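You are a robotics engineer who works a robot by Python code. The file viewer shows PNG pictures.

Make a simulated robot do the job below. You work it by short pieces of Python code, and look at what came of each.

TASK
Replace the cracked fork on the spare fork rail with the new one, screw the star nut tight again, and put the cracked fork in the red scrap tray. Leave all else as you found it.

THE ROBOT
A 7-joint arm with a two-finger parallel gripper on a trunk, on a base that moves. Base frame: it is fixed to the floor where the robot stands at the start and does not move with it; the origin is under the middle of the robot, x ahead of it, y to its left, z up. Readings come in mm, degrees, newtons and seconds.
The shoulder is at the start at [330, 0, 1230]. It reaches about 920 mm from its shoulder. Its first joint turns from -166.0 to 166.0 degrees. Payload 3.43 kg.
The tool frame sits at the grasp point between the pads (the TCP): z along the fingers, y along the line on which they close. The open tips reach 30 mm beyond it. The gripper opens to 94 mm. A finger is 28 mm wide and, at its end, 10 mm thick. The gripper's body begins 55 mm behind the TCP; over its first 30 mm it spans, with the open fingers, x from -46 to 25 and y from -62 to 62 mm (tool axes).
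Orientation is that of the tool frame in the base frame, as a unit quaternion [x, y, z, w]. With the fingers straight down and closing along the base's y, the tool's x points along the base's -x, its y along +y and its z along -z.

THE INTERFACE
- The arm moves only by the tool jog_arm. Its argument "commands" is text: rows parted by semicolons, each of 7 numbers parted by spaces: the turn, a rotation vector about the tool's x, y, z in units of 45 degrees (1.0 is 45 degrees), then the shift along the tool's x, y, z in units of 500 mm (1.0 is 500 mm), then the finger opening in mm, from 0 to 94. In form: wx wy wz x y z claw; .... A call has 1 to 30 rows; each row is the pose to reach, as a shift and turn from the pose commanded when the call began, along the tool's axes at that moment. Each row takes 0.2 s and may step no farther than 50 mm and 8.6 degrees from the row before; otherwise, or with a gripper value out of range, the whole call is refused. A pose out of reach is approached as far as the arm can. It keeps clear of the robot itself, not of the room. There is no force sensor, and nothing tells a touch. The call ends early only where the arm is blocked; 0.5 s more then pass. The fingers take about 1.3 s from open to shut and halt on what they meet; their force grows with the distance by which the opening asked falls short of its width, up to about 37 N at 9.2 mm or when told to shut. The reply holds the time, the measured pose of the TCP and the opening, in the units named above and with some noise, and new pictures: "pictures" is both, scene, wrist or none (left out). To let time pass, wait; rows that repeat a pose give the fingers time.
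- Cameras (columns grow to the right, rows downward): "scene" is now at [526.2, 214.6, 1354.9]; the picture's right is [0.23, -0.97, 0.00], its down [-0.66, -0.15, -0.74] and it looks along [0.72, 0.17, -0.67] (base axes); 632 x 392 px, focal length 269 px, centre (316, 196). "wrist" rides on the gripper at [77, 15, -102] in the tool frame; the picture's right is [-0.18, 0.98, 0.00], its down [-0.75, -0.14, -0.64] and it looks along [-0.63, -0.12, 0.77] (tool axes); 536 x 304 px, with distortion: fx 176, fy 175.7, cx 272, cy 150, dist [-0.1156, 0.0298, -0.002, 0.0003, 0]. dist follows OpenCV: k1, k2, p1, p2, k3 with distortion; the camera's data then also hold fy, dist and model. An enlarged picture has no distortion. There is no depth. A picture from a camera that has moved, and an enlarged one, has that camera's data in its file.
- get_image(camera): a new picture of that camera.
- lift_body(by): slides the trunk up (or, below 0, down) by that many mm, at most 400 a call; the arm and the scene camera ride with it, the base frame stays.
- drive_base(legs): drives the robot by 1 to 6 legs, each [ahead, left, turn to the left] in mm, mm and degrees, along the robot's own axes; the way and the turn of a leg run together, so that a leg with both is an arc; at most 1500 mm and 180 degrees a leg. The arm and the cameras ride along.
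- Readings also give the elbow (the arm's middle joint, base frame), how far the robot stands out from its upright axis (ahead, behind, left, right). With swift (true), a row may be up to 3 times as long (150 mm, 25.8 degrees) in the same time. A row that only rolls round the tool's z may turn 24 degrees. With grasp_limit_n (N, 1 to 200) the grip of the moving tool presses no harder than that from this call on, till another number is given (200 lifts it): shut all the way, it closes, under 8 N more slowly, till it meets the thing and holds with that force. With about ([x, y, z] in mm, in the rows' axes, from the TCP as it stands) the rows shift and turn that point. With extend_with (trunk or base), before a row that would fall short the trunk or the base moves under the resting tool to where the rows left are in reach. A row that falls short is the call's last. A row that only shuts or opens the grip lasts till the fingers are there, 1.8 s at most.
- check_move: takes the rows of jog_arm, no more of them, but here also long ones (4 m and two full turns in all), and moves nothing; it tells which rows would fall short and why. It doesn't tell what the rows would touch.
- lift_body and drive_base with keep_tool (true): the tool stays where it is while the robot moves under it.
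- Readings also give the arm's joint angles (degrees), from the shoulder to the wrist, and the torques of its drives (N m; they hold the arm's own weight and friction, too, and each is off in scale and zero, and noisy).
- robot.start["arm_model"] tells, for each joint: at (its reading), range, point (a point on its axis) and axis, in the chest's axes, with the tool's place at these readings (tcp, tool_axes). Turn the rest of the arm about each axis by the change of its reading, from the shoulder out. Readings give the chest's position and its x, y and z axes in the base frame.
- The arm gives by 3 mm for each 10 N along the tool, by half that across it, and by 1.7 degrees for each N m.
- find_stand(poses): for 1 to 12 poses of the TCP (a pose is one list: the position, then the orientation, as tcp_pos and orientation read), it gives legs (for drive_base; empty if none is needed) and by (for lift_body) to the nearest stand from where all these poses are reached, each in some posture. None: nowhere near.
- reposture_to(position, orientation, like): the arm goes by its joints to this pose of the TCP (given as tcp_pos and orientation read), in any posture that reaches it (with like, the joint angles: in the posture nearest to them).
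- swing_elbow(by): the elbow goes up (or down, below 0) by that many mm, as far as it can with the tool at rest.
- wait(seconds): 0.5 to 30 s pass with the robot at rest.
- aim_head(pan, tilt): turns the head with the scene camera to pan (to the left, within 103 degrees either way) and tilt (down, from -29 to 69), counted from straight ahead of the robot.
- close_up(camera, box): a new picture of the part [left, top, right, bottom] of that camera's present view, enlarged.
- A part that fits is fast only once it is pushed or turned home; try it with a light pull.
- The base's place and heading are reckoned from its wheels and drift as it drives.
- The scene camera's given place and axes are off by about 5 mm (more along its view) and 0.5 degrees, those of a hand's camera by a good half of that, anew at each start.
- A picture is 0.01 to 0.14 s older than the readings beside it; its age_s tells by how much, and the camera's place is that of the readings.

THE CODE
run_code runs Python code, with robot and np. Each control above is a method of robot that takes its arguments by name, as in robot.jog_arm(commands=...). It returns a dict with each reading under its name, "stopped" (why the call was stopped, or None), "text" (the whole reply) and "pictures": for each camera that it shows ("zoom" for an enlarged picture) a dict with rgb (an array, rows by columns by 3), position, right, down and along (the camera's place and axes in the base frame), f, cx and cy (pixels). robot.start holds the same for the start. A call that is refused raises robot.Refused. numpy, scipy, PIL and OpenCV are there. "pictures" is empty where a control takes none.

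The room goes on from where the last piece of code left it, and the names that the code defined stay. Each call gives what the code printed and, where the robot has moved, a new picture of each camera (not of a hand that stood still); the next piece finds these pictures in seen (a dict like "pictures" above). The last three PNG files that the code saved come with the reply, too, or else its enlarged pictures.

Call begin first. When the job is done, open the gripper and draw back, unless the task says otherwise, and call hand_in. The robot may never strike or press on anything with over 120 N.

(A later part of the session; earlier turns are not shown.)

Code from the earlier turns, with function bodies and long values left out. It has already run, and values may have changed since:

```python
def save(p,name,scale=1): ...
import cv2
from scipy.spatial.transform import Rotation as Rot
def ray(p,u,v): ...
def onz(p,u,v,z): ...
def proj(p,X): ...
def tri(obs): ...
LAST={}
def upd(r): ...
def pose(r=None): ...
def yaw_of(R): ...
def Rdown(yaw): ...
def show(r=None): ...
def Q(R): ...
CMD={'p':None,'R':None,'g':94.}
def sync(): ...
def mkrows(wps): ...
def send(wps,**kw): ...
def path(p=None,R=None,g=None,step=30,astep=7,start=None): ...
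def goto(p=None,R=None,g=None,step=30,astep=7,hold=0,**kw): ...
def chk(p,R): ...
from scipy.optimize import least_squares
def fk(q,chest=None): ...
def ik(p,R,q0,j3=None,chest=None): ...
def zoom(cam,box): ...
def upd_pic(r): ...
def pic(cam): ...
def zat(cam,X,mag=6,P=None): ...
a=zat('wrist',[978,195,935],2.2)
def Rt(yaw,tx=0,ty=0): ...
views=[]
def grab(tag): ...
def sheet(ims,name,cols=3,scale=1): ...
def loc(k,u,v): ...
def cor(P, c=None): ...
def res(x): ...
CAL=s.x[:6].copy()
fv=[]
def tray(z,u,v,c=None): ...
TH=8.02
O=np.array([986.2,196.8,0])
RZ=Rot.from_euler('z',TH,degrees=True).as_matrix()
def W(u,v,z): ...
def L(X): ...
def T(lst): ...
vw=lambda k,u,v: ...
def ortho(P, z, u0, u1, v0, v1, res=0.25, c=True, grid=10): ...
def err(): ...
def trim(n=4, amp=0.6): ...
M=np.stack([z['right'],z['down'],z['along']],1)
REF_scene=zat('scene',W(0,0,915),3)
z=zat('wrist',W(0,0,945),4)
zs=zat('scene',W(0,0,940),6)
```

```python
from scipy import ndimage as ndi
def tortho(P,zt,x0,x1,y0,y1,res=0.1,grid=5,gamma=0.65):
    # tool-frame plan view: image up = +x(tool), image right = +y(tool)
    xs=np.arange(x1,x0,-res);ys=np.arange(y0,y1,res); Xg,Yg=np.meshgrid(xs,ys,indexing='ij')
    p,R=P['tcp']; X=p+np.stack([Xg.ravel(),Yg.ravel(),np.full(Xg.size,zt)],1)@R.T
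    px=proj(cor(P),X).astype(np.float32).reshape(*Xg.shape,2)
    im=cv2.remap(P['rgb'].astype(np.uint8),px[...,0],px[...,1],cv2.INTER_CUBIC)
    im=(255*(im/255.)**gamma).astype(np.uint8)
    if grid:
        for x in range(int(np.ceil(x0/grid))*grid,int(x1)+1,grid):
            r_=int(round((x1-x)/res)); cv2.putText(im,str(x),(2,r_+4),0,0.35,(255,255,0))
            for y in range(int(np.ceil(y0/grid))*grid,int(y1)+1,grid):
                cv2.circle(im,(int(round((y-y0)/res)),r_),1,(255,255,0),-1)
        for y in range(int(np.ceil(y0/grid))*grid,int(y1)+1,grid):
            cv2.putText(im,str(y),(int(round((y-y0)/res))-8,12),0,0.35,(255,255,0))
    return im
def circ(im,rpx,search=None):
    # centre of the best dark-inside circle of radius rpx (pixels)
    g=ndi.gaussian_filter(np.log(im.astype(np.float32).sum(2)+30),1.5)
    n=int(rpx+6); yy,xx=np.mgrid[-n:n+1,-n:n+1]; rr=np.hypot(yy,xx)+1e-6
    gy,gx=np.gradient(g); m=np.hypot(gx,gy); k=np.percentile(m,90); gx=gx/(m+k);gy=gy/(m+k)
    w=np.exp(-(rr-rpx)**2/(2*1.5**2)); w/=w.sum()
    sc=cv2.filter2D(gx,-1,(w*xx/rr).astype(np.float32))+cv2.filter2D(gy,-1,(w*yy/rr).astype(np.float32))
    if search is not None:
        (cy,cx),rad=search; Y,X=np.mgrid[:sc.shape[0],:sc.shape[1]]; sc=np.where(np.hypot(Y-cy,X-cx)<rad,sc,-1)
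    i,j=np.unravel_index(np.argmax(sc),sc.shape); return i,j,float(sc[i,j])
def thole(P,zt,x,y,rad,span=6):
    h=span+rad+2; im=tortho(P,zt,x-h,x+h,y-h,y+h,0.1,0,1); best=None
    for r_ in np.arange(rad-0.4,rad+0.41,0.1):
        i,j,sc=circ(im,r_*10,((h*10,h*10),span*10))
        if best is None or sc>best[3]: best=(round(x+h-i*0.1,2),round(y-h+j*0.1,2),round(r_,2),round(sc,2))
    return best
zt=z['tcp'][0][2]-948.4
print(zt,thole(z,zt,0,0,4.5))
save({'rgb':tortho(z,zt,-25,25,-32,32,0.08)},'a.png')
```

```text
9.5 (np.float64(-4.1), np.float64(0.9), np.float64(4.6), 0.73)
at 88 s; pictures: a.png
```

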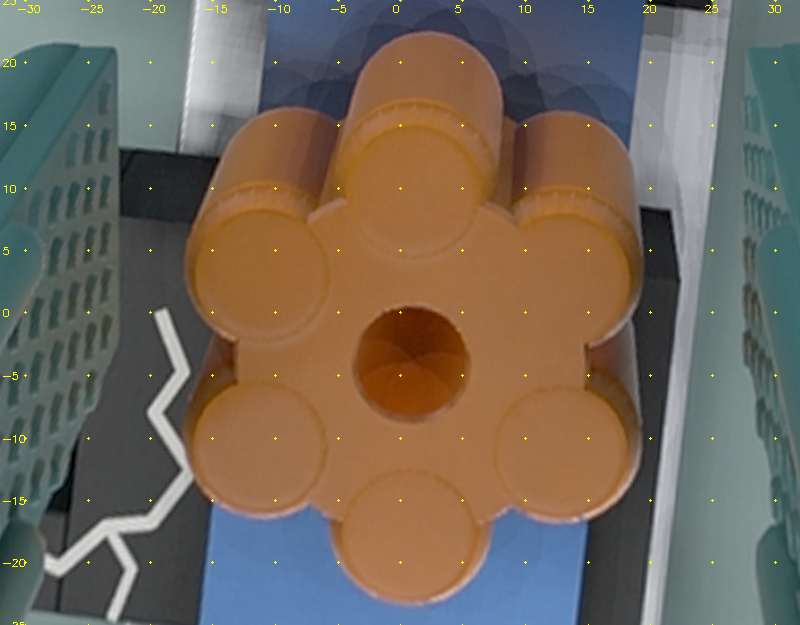

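```python
def roll(yaw,p=None,astep=7.5,**kw):
    # turn to an absolute, unwrapped yaw
    y0=YAW[0]; p0=CMD['p'].copy(); p=p0 if p is None else np.array(p,float)
    n=max(1,int(np.ceil(abs(yaw-y0)/astep)))
    w=[(p0+(p-p0)*k/n,Rdown(y0+(yaw-y0)*k/n),CMD['g']) for k in range(1,n+1)]
    hold=kw.pop('hold',1); r=send(w+[w[-1]]*hold,**kw); YAW[0]=yaw; return r
YAW=[-75.5]
near=[]
def nutshot(ztop=948.4):
    z=zoom('wrist',[208,92,342,168]); zt=CMD['p'][2]-ztop
    h=thole(z,zt,0,0,4.5,7); return z,h
for y in [-75.5,14.5,104.5,194.5]:
    roll(y,hold=3); z,h=nutshot(); near.append((y,z,h)); print(y,[float(t) for t in h],err(),LAST['joint angles'])
A=[];b=[]
for y,z,h in near:
    R=Rdown(y)[:2,:2]; A.append(np.c_[R.T,np.eye(2)]); b+=list(h[:2])
sol=np.linalg.lstsq(np.vstack(A),np.array(b),rcond=None); print('nut-axis(world)',sol[0][:2],'axis in picture',sol[0][2:],(np.vstack(A)@sol[0]-b))
```

```text
-75.5 [-3.8, 1.0, 4.6, 0.75] (array([-0.8,  1.6,  0.7]), array([-0.07, -0.09,  0.04])) [20.3, 98.1, -102.7, 99.9, 95.9, -76.2, 153.5]
14.5 [0.4, -1.4, 4.3, 0.77] (array([0.1, 1.1, 1.2]), array([0.34, 0.04, 0.09])) [20.9, 96.7, -100.6, 99.9, 95.0, -78.3, 63.2]
104.5 [0.8, -0.3, 4.3, 0.8] (array([-1. ,  0.8,  1.8]), array([0.16, 0.02, 0.04])) [21.3, 95.4, -99.0, 100.2, 93.7, -79.9, -26.3]
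194.5 [-1.2, -0.6, 4.4, 0.74] (array([0.8, 0.1, 0.3]), array([ 0.24, -0.08, -0.02])) [21.5, 93.6, -97.5, 100.0, 92.3, -81.8, -116.4]
nut-axis(world) [ 0.27 -1.33] axis in picture [-0.95 -0.33] [ 1.5  -1.4  -1.27 -0.28 -0.4   0.05  0.18  1.62]
at 99 s; pictures: scene, wrist, 163_zoom.png, 165_zoom.png, 167_zoom.png
```

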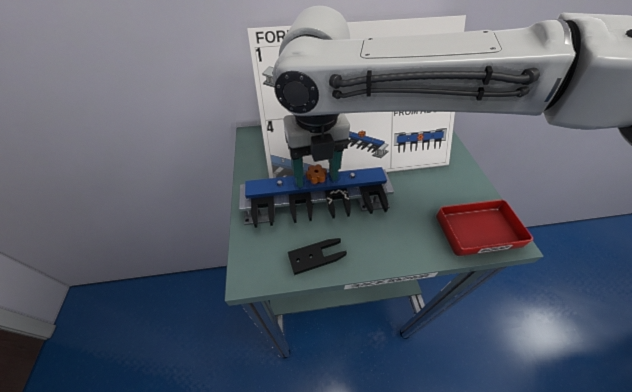

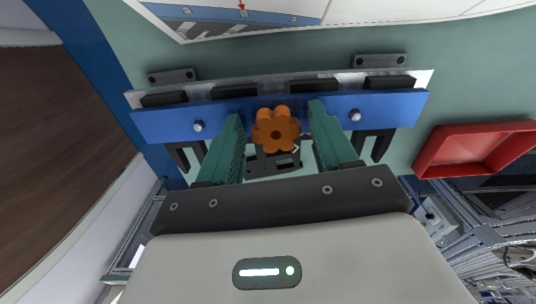

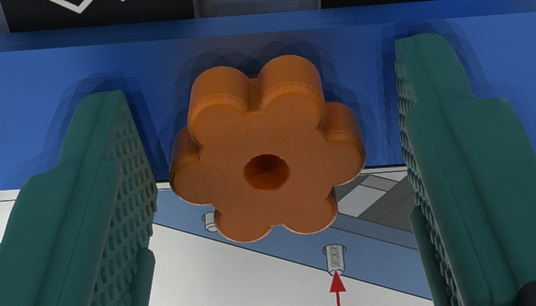

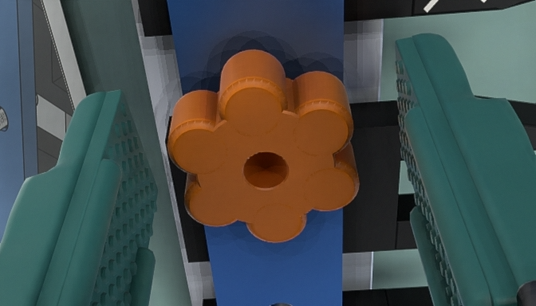

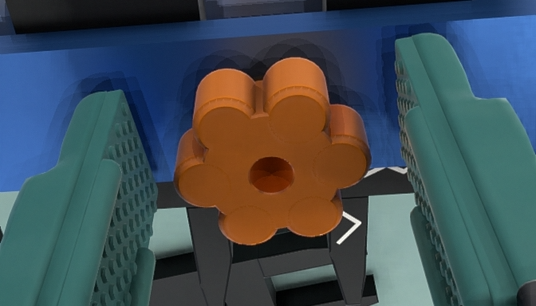

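```python
CMD['p']=CMD['p']+np.array([-0.3,1.2,0.9])
NP=W(0,0,957)
roll(-75.5,NP,hold=3); z,h=nutshot(); print([float(t) for t in h],err())
goto(g=0); goto(hold=2); show(); print(err()); z,h=nutshot(); print([float(t) for t in h])
for y in [-68,-60.5,-45.5]:
    roll(y,astep=4,hold=2); show(); print(err())
z,h=nutshot(); print([float(t) for t in h])
save(z,'a.png',1.5); zs=zat('scene',W(0,0,915),3); sheet([REF_scene['rgb'],zs['rgb']],'b.png',2)
```

```text
[-1.0, 0.2, 4.5, 0.75] (array([ 0. , -0.4, -0.7]), array([-0.09,  0.07,  0.2 ]))
t 108.6 p [985.9 196.6 956. ] yaw -75.46 z-axis [0.006, -0.0021, -1.0] w 35.3 stop None
   q [20.3, 99.6, -103.7, 100.2, 97.0, -75.0, 153.2] tq [0.27, 20.65, 8.55, -0.53, -0.46, -0.1, -0.01]
(array([-0.3, -0.2, -1. ]), array([-0.12, -0.34,  0.04]))
[-1.7, -0.9, 4.7, 0.71]
t 109.5 p [986.  196.7 956. ] yaw -68.24 z-axis [0.0044, -0.0006, -1.0] w 35.3 stop None
   q [20.4, 99.1, -103.2, 100.1, 96.6, -75.5, 146.0] tq [0.36, 20.87, 9.01, -1.91, -1.06, 0.18, -0.1]
(array([-0.2, -0.1, -1. ]), array([-0.03, -0.25, -0.24]))
t 110.4 p [986.  196.7 956. ] yaw -60.51 z-axis [0.0062, -0.0013, -1.0] w 35.3 stop None
   q [20.4, 99.4, -103.4, 100.2, 96.8, -75.3, 138.4] tq [-0.02, 19.56, 8.72, 0.04, -0.39, 0.0, -0.12]
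(array([-0.2, -0.1, -1. ]), array([-0.07, -0.35, -0.01]))
t 111.7 p [986.1 196.7 956.1] yaw -45.65 z-axis [0.0052, 0.0021, -1.0] w 35.3 stop None
   q [20.7, 98.4, -102.3, 100.1, 96.0, -76.4, 123.6] tq [0.59, 21.44, 9.1, -1.19, -1.05, 0.23, 0.04]
(array([-0.1, -0.1, -0.9]), array([ 0.12, -0.3 , -0.15]))
[-2.0, -0.2, 4.5, 0.71]
at 112 s; pictures: scene, wrist, a.png, b.png
```

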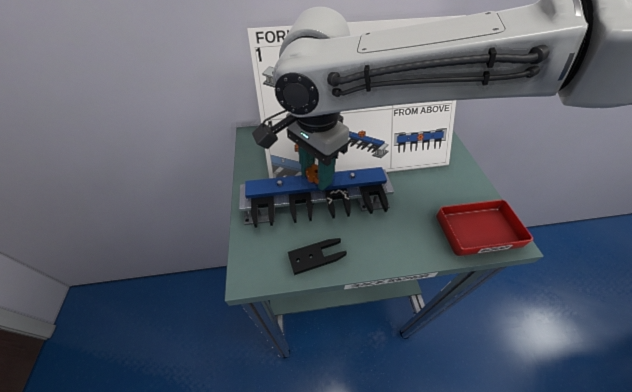

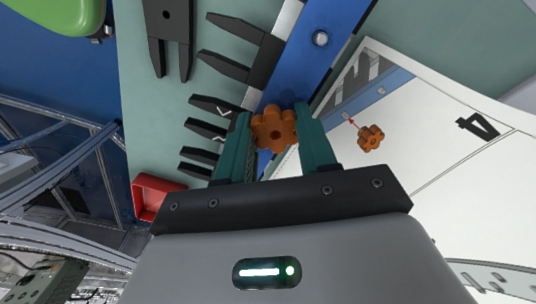

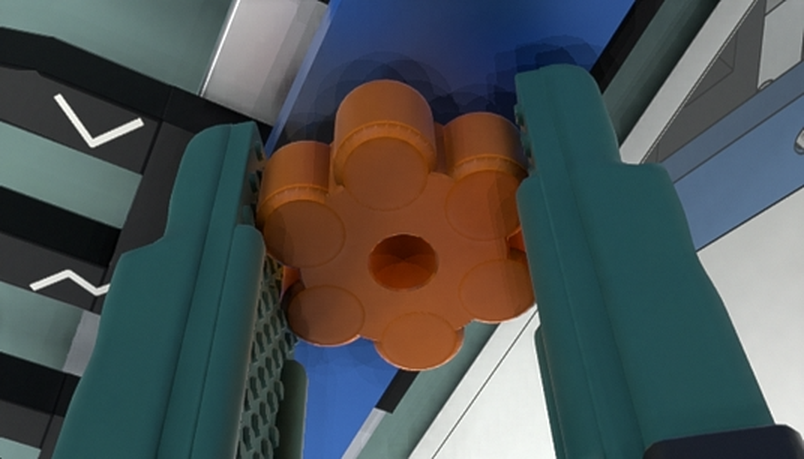

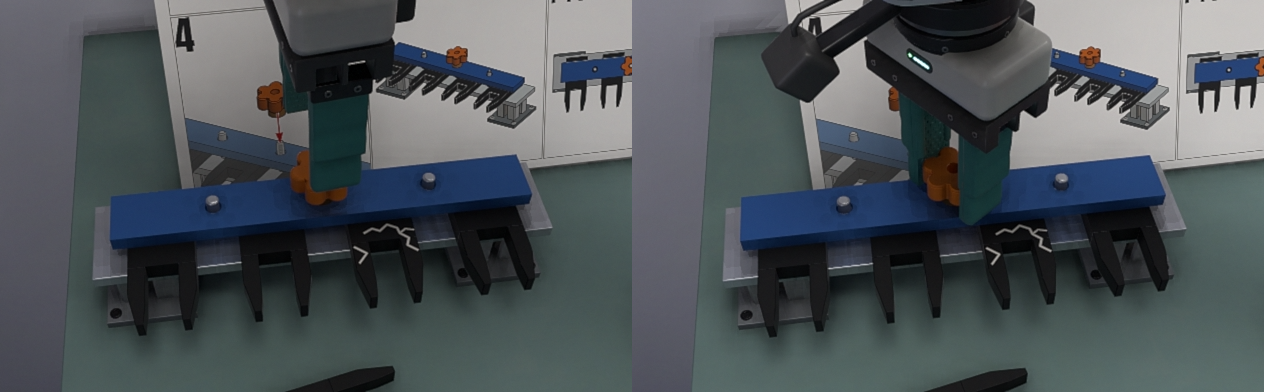

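```python
TURN=[30.]
roll(224.5,NP+[0,0,1.0],hold=2); show(); print(err()); TURN[0]=300
z,h=nutshot(949.4); print([float(t) for t in h])
goto(g=54); goto(hold=1)
roll(164.5); 
def sshot(X=None,mag=6):
    return zat('scene',W(0,0,935) if X is None else X,mag)
zs=sshot(); save(zs,'a.png',1.5); SN={300:zs}
z,h=nutshot(949.4); print([float(t) for t in h]); save(z,'b.png',1.5)
```

```text
t 119.7 p [985.8 195.5 958. ] yaw -135.44 z-axis [0.0034, -0.0029, -1.0] w 35.3 stop None
   q [21.5, 93.6, -97.1, 100.1, 92.2, -82.5, -146.4] tq [0.46, 21.7, 9.32, -1.05, -1.33, 0.16, -0.02]
(array([-0.4, -1.3,  0. ]), array([-0.17, -0.19,  0.06]))
[0.7, 0.1, 4.3, 0.62]
[-1.2, -1.1, 4.3, 0.72]
at 123 s; pictures: scene, wrist, a.png, b.png
```

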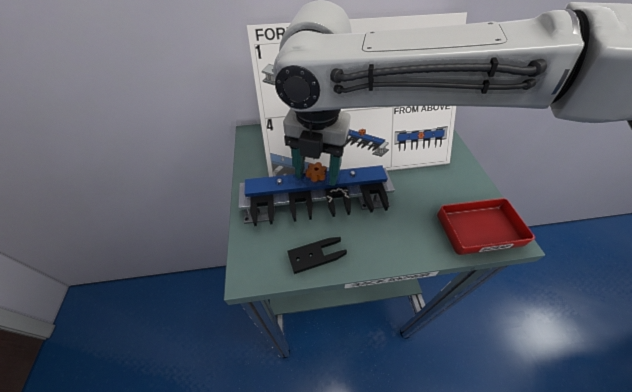

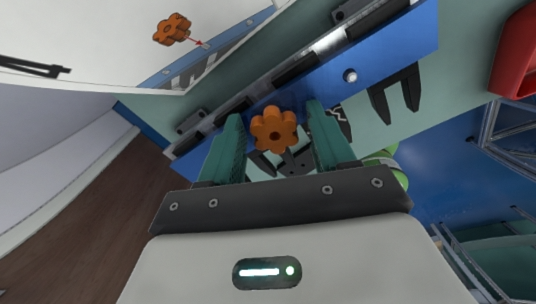

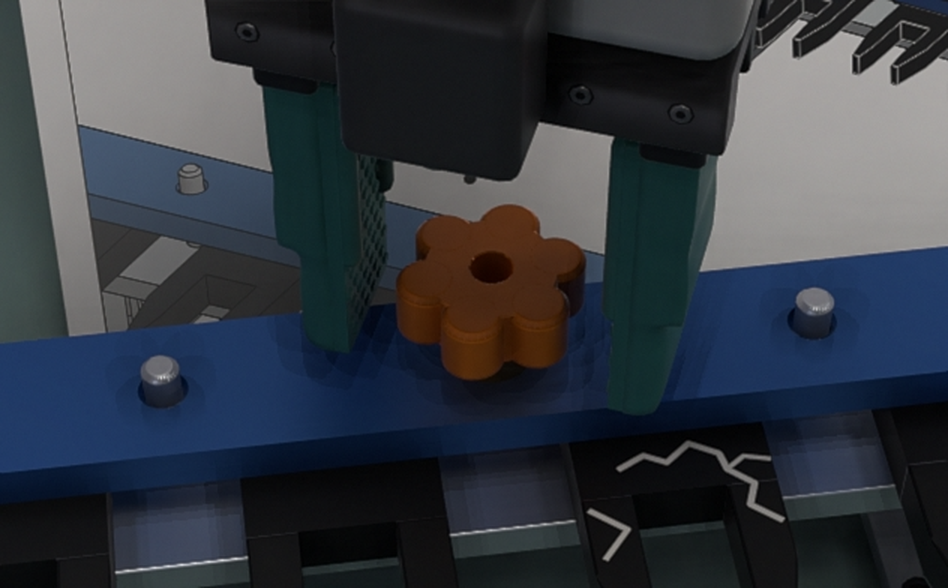

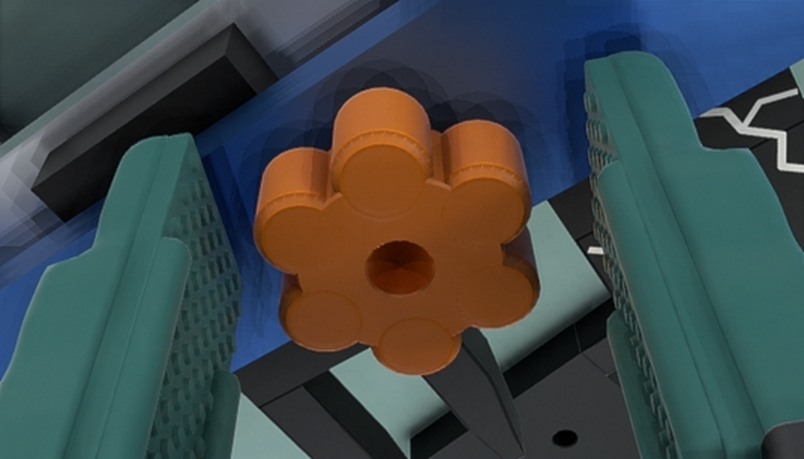

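```python
PINZ=926.9
PL,PR=W(0,70.3,PINZ),W(0,-70.3,PINZ)
TS=SN[300]; TP={'L':(160/1.5,369/1.5),'R':(814/1.5,301/1.5),'N':(491/1.5,267/1.5)}
def match(img,ref,uv,half=14,rng=60):
    u,v=int(round(uv[0])),int(round(uv[1])); t=ref[v-half:v+half+1,u-half:u+half+1].astype(np.float32)
    v0=max(0,v-half-rng);u0=max(0,u-half-rng)
    S=img[v0:v+half+rng+1,u0:u+half+rng+1].astype(np.float32)
    m=cv2.matchTemplate(S,t,cv2.TM_CCOEFF_NORMED); i,j=np.unravel_index(m.argmax(),m.shape)
    def sub(a,b,c): return 0.5*(a-c)/(a-2*b+c)
    di=sub(m[i-1,j],m[i,j],m[i+1,j]) if 0<i<m.shape[0]-1 else 0; dj=sub(m[i,j-1],m[i,j],m[i,j+1]) if 0<j<m.shape[1]-1 else 0
    return u0+j+dj+half+uv[0]-u, v0+i+di+half+uv[1]-v, float(m.max())
def nutheight(zs):
    m={k:match(zs['rgb'],TS['rgb'],TP[k],14 if k!='N' else 22) for k in TP}
    off=(np.array(m['L'][:2])-proj(zs,PL)[0]+np.array(m['R'][:2])-proj(zs,PR)[0])/2
    uv=np.array(m['N'][:2])-off
    f=lambda x: proj(zs,W(0,x[0],x[1]))[0]-uv
    x=least_squares(f,[0,950.]).x
    return round(float(x[1]),2),round(float(x[0]),2),[round(m[k][2],2) for k in m]
print(nutheight(SN[300]))
def stroke(z0,rise):
    roll(-75.5,W(0,0,z0),hold=2); goto(g=0); goto(hold=1); w=LAST['gripper_width']; e0=err()[0]
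    roll(224.5,W(0,0,z0+rise),hold=2); TURN[0]+=300; print('turn',TURN[0],'w',w,LAST['gripper_width'],e0,err(),LAST['joint torques'])
def release():
    goto(g=54); goto(hold=1); roll(164.5); zs=sshot(); SN[TURN[0]]=zs; print('height',nutheight(zs)); return zs
stroke(958,1.0); zs=release(); save(zs,'a.png',1.5)
```

```text
(946.95, -0.06, [1.0, 1.0, 1.0])
turn 600 w 35.4 35.4 [ 0.1 -0.9 -1.5] (array([-0.3, -1.4, -0.3]), array([-0.04,  0.11,  0.17])) [1.23, 21.49, 9.71, -1.31, -1.9, 0.03, -0.09]
height (947.93, -0.09, [0.98, 0.98, 0.98])
at 145 s; pictures: scene, wrist, a.png
```

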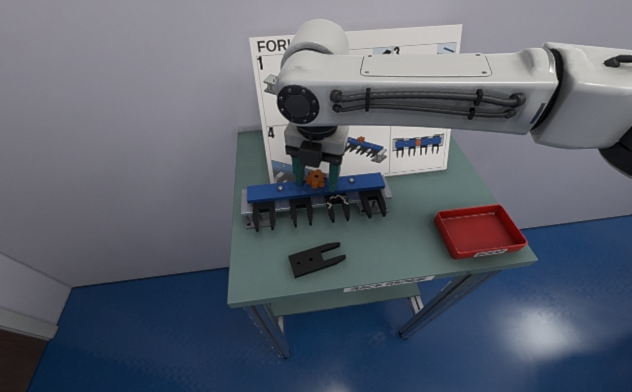

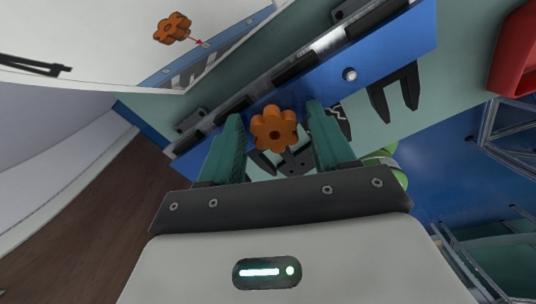

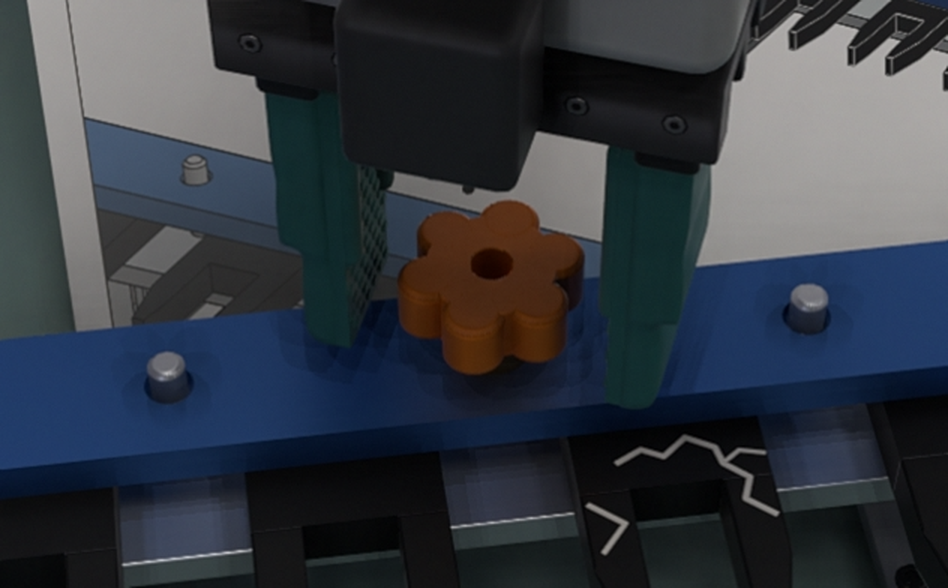

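```python
def pulltest(d=3):
    p0=CMD['p'].copy(); z1=pose()[0][2]; t1=LAST['joint torques']
    goto(p0+[0,0,d],hold=2); z2=pose()[0][2]; t2=LAST['joint torques']
    print('pull: rose',round(z2-z1,2),'dtq',np.array(t2)-t1)
    if z2-z1>0.65*d: return True
    goto(p0,hold=1); return False
free=False
for i in range(3):
    z0=957.5+TURN[0]/360*1.25
    stroke(z0,1.04)
    if pulltest(): free=True; break
    zs=release()
print(free); zs=sshot(); save(zs,'a.png',1.5)
```

```text
turn 900 w 35.2 35.2 [0.5  0.6  0.72] (array([-0.6 , -1.1 ,  0.18]), array([0.  , 0.  , 0.27])) [1.18, 20.84, 8.32, -0.14, -1.19, 0.04, 0.08]
pull: rose 0.0 dtq [-0.26  2.46  2.54 -0.86 -0.47  0.05 -0.16]
height (948.87, -0.09, [0.98, 0.99, 0.98])
turn 1200 w 35.3 35.3 [-0.1  -0.9  -0.62] (array([ 0.3 ,  1.1 , -0.36]), array([-0.04,  0.11,  0.32])) [1.19, 22.2, 9.21, -0.99, -1.63, 0.16, -0.11]
pull: rose 0.0 dtq [ 0.73  1.84  2.99  0.96 -0.52  0.23  0.04]
height (949.89, -0.08, [0.98, 0.98, 0.98])
turn 1500 w 35.4 35.4 [ 0.8  -0.4   0.63] (array([ 2.3 , -0.4 , -0.21]), array([ 0.04, -0.11,  0.17])) [-0.21, 21.31, 8.83, 0.1, -0.94, 0.12, 0.01]
pull: rose 1.6 dtq [ 0.27  0.22  0.54 -0.45 -0.09  0.03 -0.11]
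height (951.14, -0.18, [0.99, 0.99, 0.98])
False
at 213 s; pictures: scene, wrist, a.png
```

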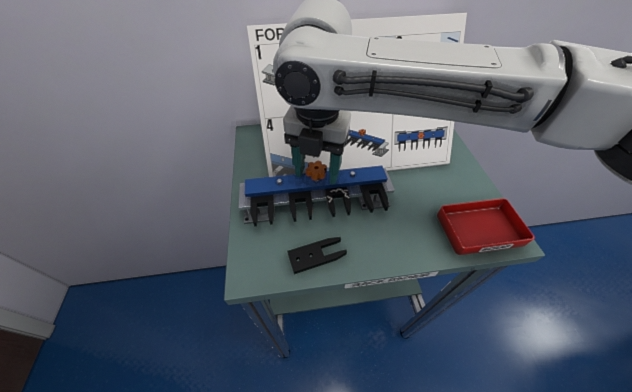

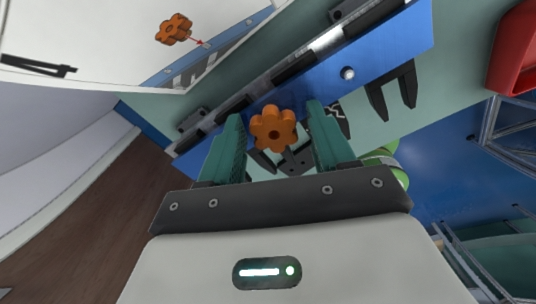

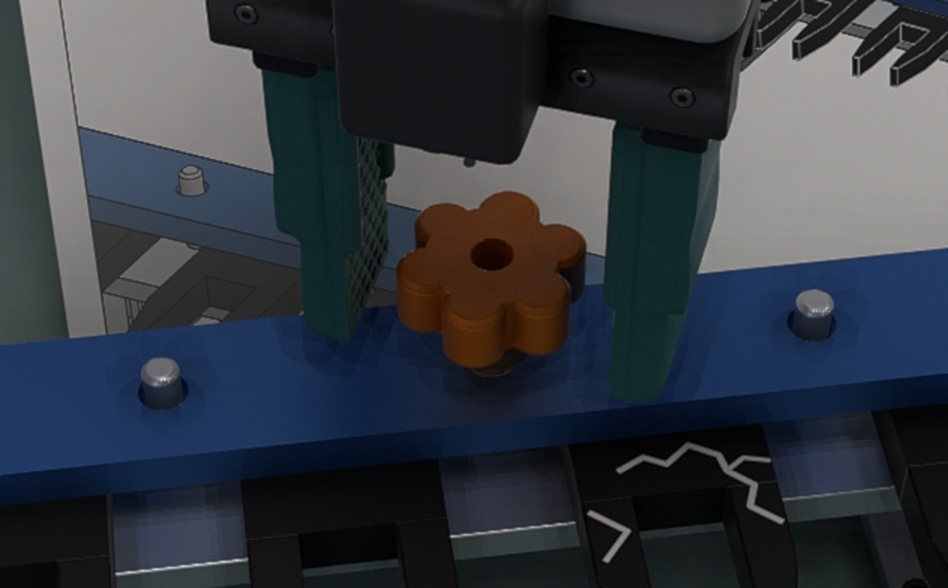

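```python
z0=957+5.3
goto(W(0,0,z0),hold=2); z,h=nutshot(953.6); print([float(t) for t in h])
goto(g=0); goto(hold=1); show(); zz=pose()[0][2]; t1=np.array(LAST['joint torques'])
NUTG0=nutshot(953.6); print([float(t) for t in NUTG0[1]]); NUTPOSE0=pose()
for d in [2,4,6,9]:
    goto(W(0,0,z0+d),hold=2); rise=pose()[0][2]-zz; print(d,round(rise,1),np.array(LAST['joint torques'])-t1)
    if d-rise>2.6: print('held'); goto(W(0,0,z0)); break
zs=sshot(); print(nutheight(zs)); save(zs,'a.png',1.5)
```

```text
[-0.6, -1.0, 4.4, 0.72]
t 215.1 p [986.7 196.6 962.8] yaw 164.48 z-axis [0.0048, 0.0054, -1.0] w 35.1 stop None
   q [22.2, 88.3, -90.9, 100.3, 88.0, -89.2, -86.2] tq [-0.16, 20.86, 8.39, 1.2, -0.56, -0.07, -0.06]
[-1.1, -0.7, 4.3, 0.65]
2 0.4 [ 1.46  0.06  0.64 -0.5  -0.23 -0.24  0.03]
4 2.9 [ 0.85  0.33  0.79 -0.67 -0.45  0.2  -0.03]
6 5.9 [ 0.29  0.07  0.97 -1.32 -0.36  0.26  0.02]
9 9.0 [ 0.04  0.01  0.45 -1.36 -0.28  0.09  0.06]
(959.71, -0.43, [0.99, 0.99, 0.96])
at 218 s; pictures: scene, wrist, a.png
```

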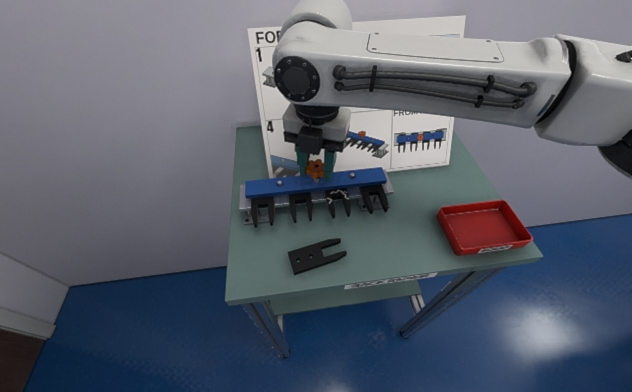

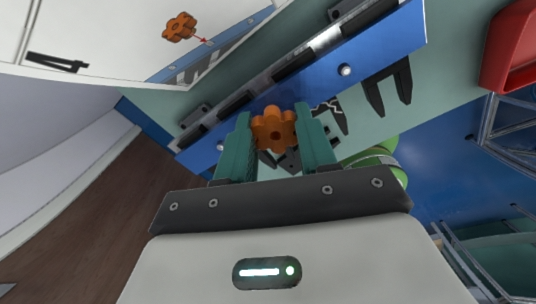

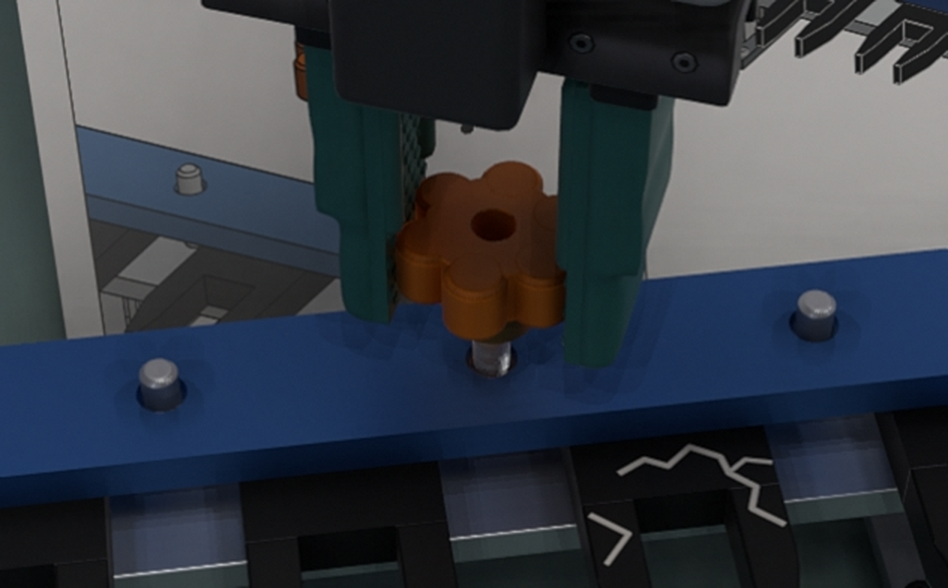

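```python
goto(W(0,0,985),step=8,hold=1); 
roll(44.5,W(-20,-100,1030),hold=1)
goto(W(-20,-200,1030),hold=1); show()
zs=zoom('scene',[215,120,545,325])
im=ortho(zs,850,-200,120,-410,190,0.5,c=False,grid=20); save({'rgb':im},'a.png')
SURV=zs
```

```text
t 223.9 p [ 995.    -4.2 1029.7] yaw 44.56 z-axis [0.0011, 0.0026, -1.0] w 35.1 stop None
   q [46.0, 94.0, -86.6, 106.3, 94.8, -91.9, 16.0] tq [0.22, 20.39, 8.76, 0.11, -1.02, 0.07, 0.01]
at 224 s; pictures: scene, wrist, a.png
```

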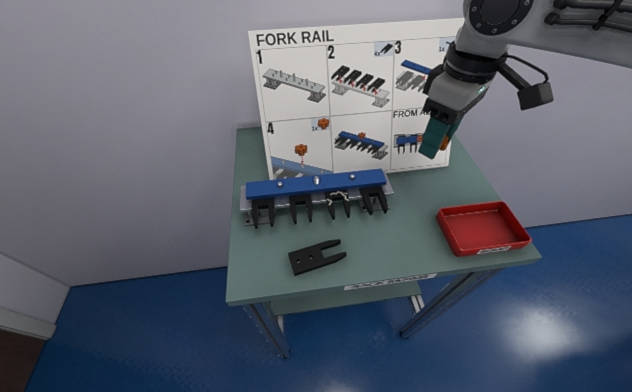

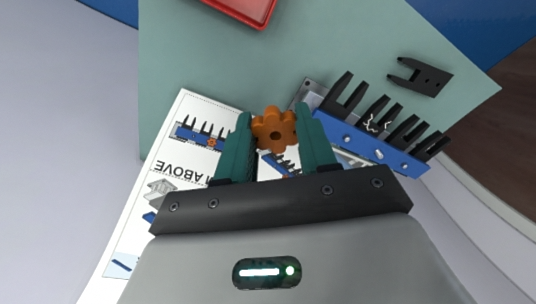

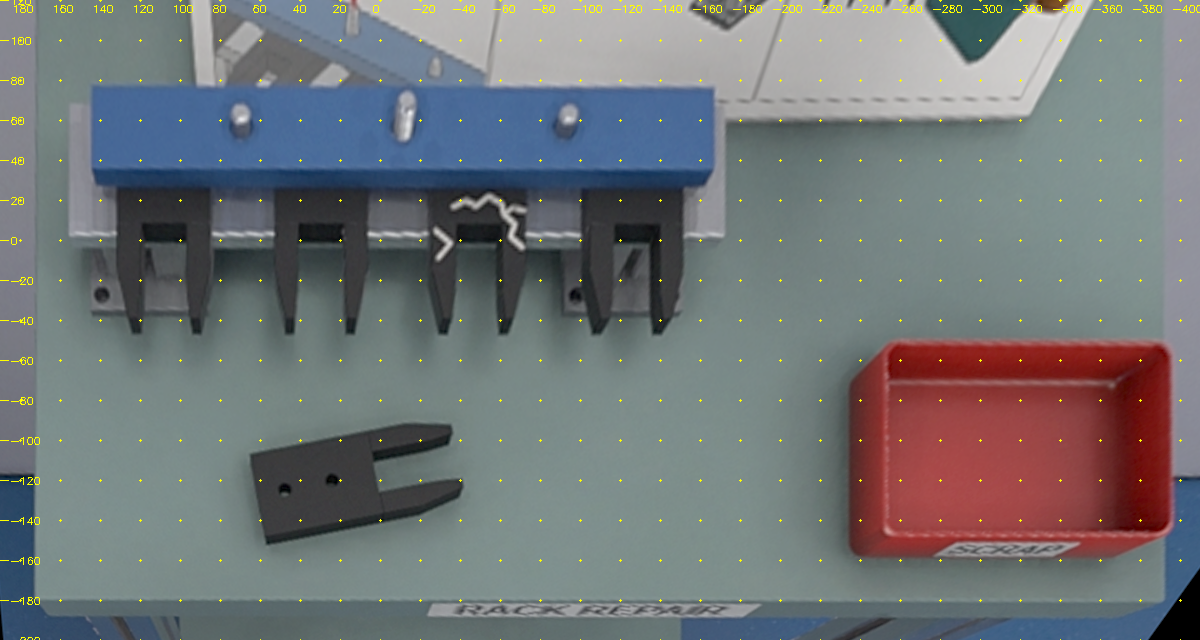

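```python
def descend(zs_,thr=1.7,verbose=True,base=None):
    # step down through the commanded heights; stop once the hand lags by thr
    p=CMD['p'].copy(); hist=[]
    for z in zs_:
        goto([p[0],p[1],z],hold=2); e,a_=err(); tq=np.array(LAST['joint torques']); hist.append((z,e[2],tq))
        if base is None: base=e[2]
        if verbose: print('z %.1f'%z,'e',e,'ang',a_,'tq',tq[[1,2,3,4,5]])
        if e[2]-base>thr: return True
    return False
NUTSPOT=(-125,-135)
goto(W(*NUTSPOT,1000)); goto(W(*NUTSPOT,905),step=20,hold=1)
hit=descend(np.arange(895,880,-1.5),thr=2.0); print(hit); show()
z,h=nutshot(CMD['p'][2]-8.7); print([float(t) for t in h]); save(z,'a.png',1.5)
```

```text
z 895.0 e [ 2.54  0.22 -0.2 ] ang [ 0.15 -0.06  0.06] tq [16.84  8.38  2.57 -0.86  0.21]
z 893.5 e [ 1.34 -1.28  1.2 ] ang [ 0.15 -0.06  0.06] tq [15.89  8.03  1.69 -0.94  0.18]
z 892.0 e [0.44 0.12 0.3 ] ang [ 0.15 -0.06  0.06] tq [16.42  8.53  2.33 -0.84  0.2 ]
z 890.5 e [ 0.84 -0.68 -0.9 ] ang [ 0.15 -0.06  0.06] tq [16.25  8.12  1.71 -0.87  0.28]
z 889.0 e [ 0.74 -0.78  0.  ] ang [ 0.15 -0.06  0.06] tq [15.78  8.23  2.31 -0.91  0.16]
z 887.5 e [ 1.14 -1.48  0.7 ] ang [ 0.15 -0.06  0.06] tq [15.96  8.55  2.2  -0.89  0.18]
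z 886.0 e [ 1.64 -1.28  0.2 ] ang [ 0.15 -0.06  0.06] tq [16.12  8.01  1.97 -0.85  0.21]
z 884.5 e [ 0.84 -0.08  0.5 ] ang [ 0.15 -0.06  0.06] tq [15.67  8.46  2.04 -0.92  0.19]
z 883.0 e [ 0.94 -0.18  2.  ] ang [ 0.15 -0.06  0.06] tq [15.91  7.37  1.27 -0.81  0.37]
True
t 233.1 p [882.2  45.5 885. ] yaw 44.56 z-axis [0.0011, 0.0026, -1.0] w 35.1 stop None
   q [50.0, 82.4, -104.3, 127.8, 75.2, -83.5, 35.0] tq [0.31, 15.91, 7.37, 1.27, -0.81, 0.37, -0.03]
[-0.6, -1.6, 4.5, 0.63]
at 233 s; pictures: scene, wrist, a.png
```

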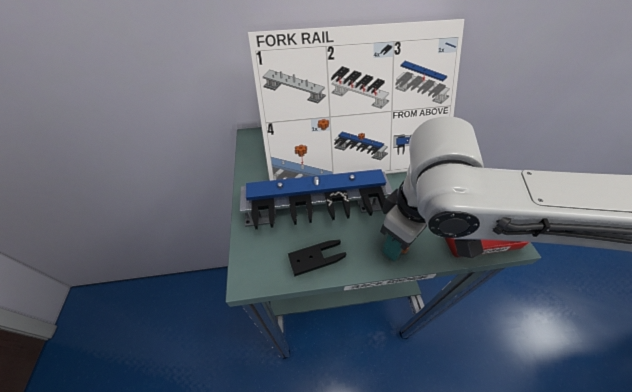

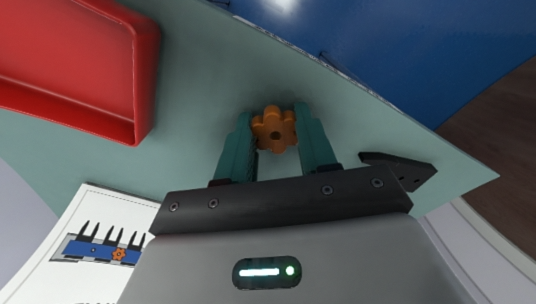

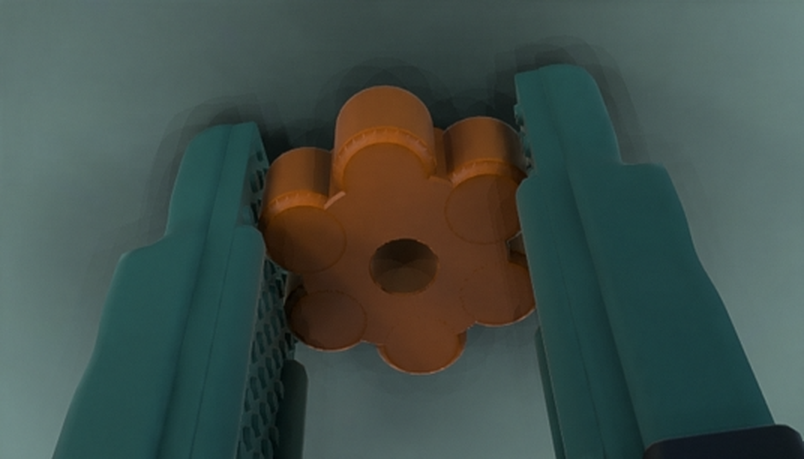

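```python
NUTDOWN=CMD['p'].copy()
goto(NUTDOWN+[0,0,1.0],hold=1)
goto(g=56); goto(hold=1); NUTREST=nutshot(CMD['p'][2]-8.7); print([float(t) for t in NUTREST[1]]); save(NUTREST[0],'a.png',1.5)
goto(W(*NUTSPOT,930),step=10); goto(W(*NUTSPOT,1010))
roll(98.02,W(0,0,1000),hold=2); show()
z=zat('wrist',W(0,0,925),4); save(z,'b.png',2); STUDV=[z]
zs=zat('scene',W(*NUTSPOT,865),6); save(zs,'c.png',1.5)
```

```text
[-3.2, 0.2, 4.5, 0.74]
t 239.5 p [986.3 197.1 998.5] yaw 97.87 z-axis [-0.0004, 0.0056, -1.0] w 56.1 stop None
   q [22.1, 89.6, -89.7, 100.3, 89.7, -90.1, -19.6] tq [1.11, 21.15, 9.01, 0.19, -0.97, 0.3, 0.0]
at 239 s; pictures: scene, wrist, a.png, b.png, c.png
```

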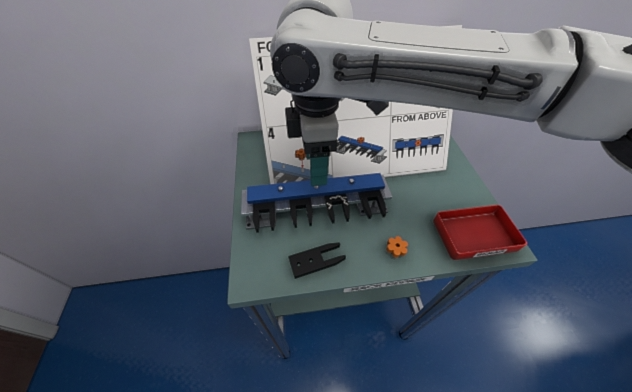

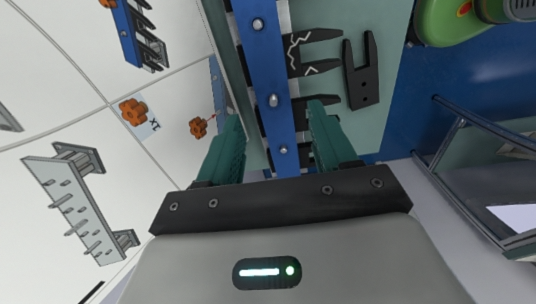

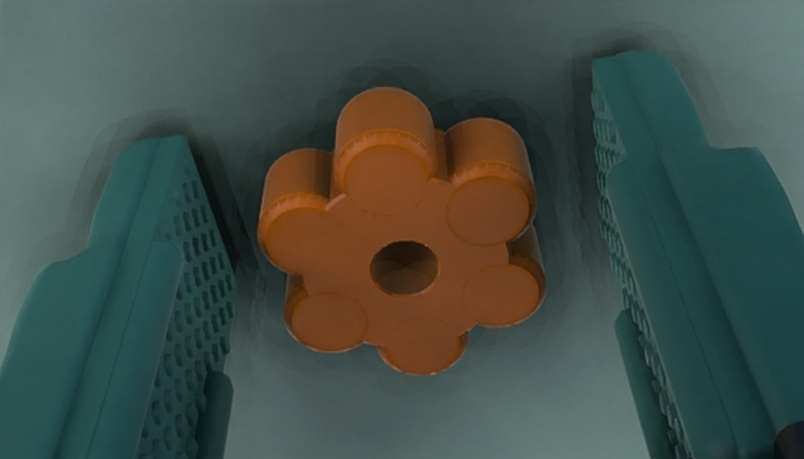

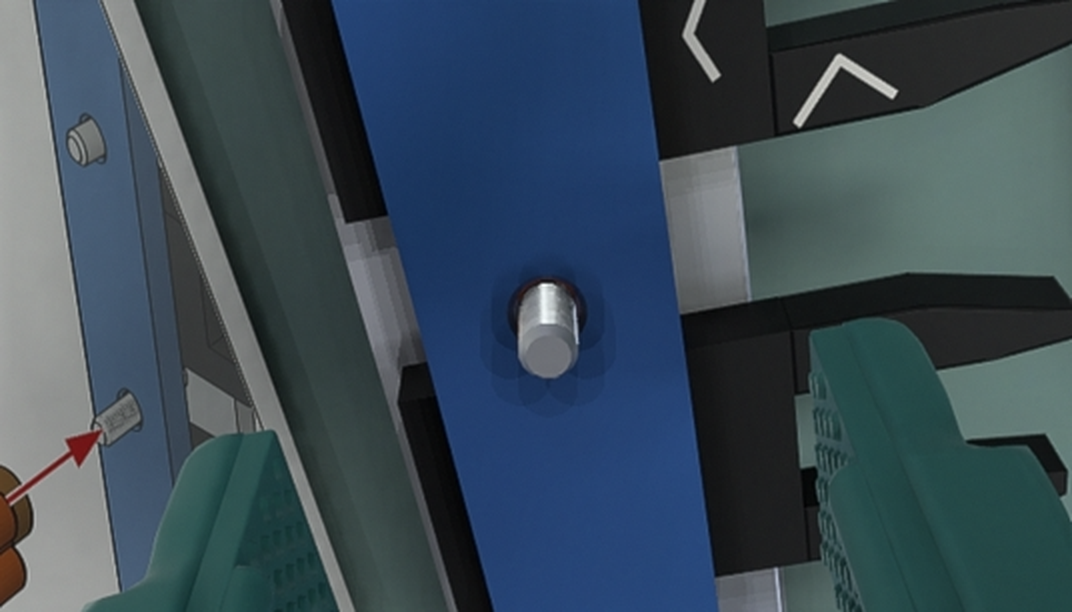

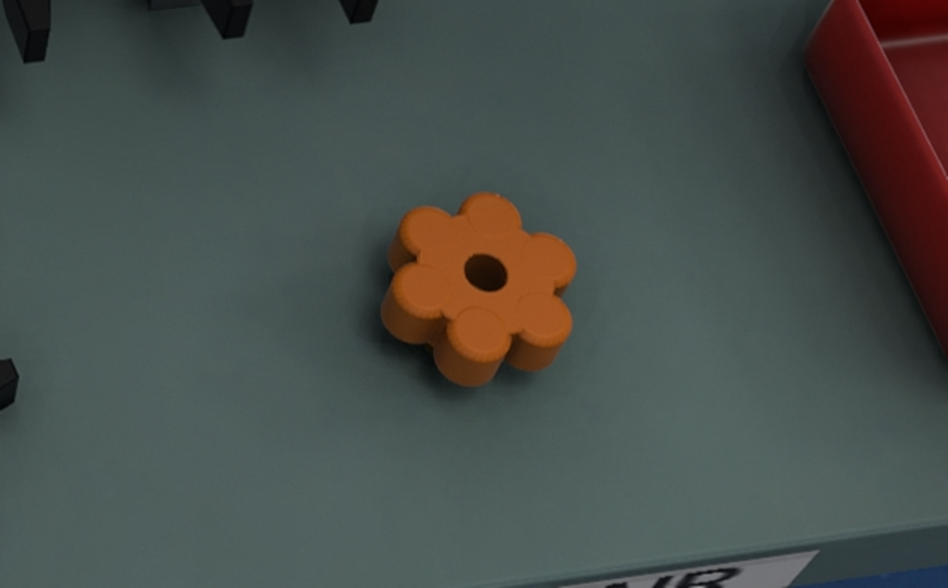

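```python
goto(W(0,0,960),g=50,step=15,hold=1); goto(W(0,0,944),step=4,hold=2); show(); print(err())
z=zoom('wrist',[170,20,380,185]); BARPRE=z
zt=z['tcp'][0][2]-922
im=tortho(z,zt,-30,90,-30,30,0.125); save({'rgb':im},'a.png')
zs=sshot(); save(zs,'b.png',1.5)
z2=zoom('wrist',[208,82,342,158]); save(z2,'c.png',2)
```

```text
t 241.7 p [985.6 195.4 943.6] yaw 97.87 z-axis [-0.0004, 0.0056, -1.0] w 50.2 stop None
   q [22.2, 84.6, -93.6, 99.7, 84.2, -87.1, -20.0] tq [0.34, 19.94, 9.08, 1.21, -0.9, 0.24, -0.03]
(array([-0.6, -1.4, -0.4]), array([ 0.32,  0.02, -0.15]))
at 242 s; pictures: scene, wrist, a.png, b.png, c.png
```

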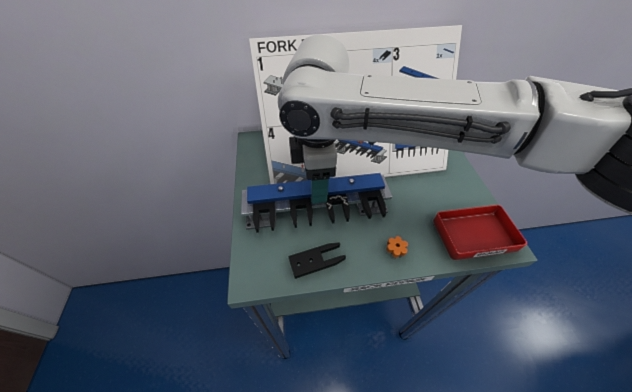

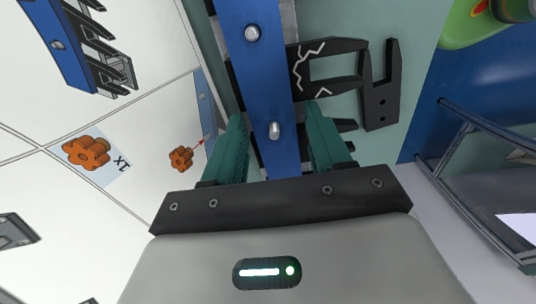

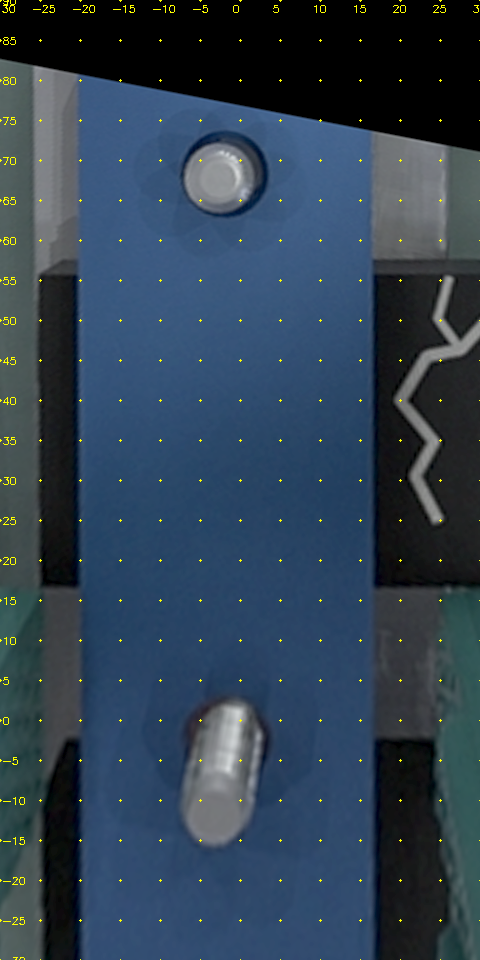

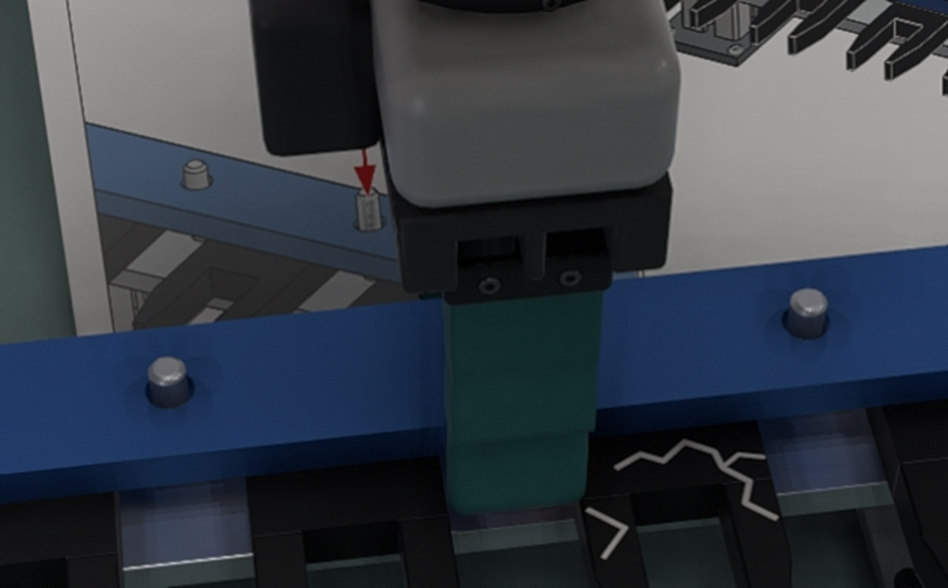

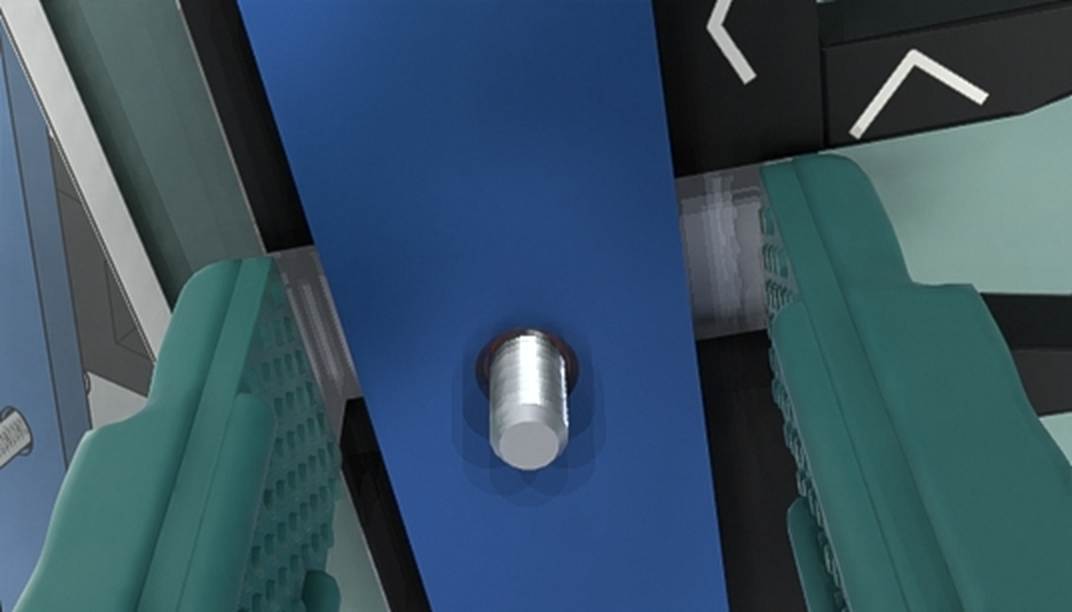

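```python
def tshift(dx,dy,dz=0,**kw): return goto(CMD['p']+CMD['R']@np.array([dx,dy,dz],float),**kw)
tshift(-1.8,-0.9,hold=2); goto(g=0); goto(hold=1); show(); print(err())
BARGRIP=(CMD['p'].copy(),CMD['R'].copy(),pose())
BARG0=zoom('wrist',[170,0,380,185]); BARG0h=zoom('wrist',[208,0,298,52]); BARG0c=zoom('wrist',[230,104,320,155])
p0=CMD['p'].copy(); t1=np.array(LAST['joint torques'])
for d in [2,4,7,10]:
    goto(p0+[0,0,d],hold=2); e,a_=err(); print(d,e,a_,np.array(LAST['joint torques'])-t1,LAST['gripper_width'])
    if e[2]<-3: print('held'); break
z=zoom('wrist',[170,0,380,185]); sheet([BARG0['rgb'],z['rgb']],'a.png',2,1.3)
zs=sshot(mag=3.5); save(zs,'b.png',1.5)
```

```text
t 243.9 p [986.4 196.9 944.6] yaw 97.87 z-axis [-0.0004, 0.0056, -1.0] w 35.8 stop None
   q [21.7, 84.8, -94.1, 99.1, 84.3, -86.6, -20.2] tq [0.23, 19.8, 8.1, 0.26, -1.19, 0.41, 0.01]
(array([-0.44, -1.81,  0.6 ]), array([ 0.32,  0.02, -0.15]))
2 [-0.44 -1.81 -1.4 ] [ 0.32  0.02 -0.15] [-0.14  1.83  1.47  0.47  0.   -0.12  0.  ] 35.8
4 [-0.44 -1.11 -2.8 ] [ 0.24  0.1  -0.15] [-0.61  2.77  2.06  0.67 -0.11  0.28 -0.06] 35.8
7 [-0.84 -0.01 -0.8 ] [ 0.24  0.1  -0.15] [-0.66  1.8   1.92  0.35 -0.09  0.05  0.  ] 35.8
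10 [-0.14 -0.61 -1.5 ] [ 0.08  0.09 -0.23] [-0.62  2.65  2.99  1.11 -0.05  0.47 -0.04] 35.8
at 247 s; pictures: scene, wrist, a.png, b.png
```

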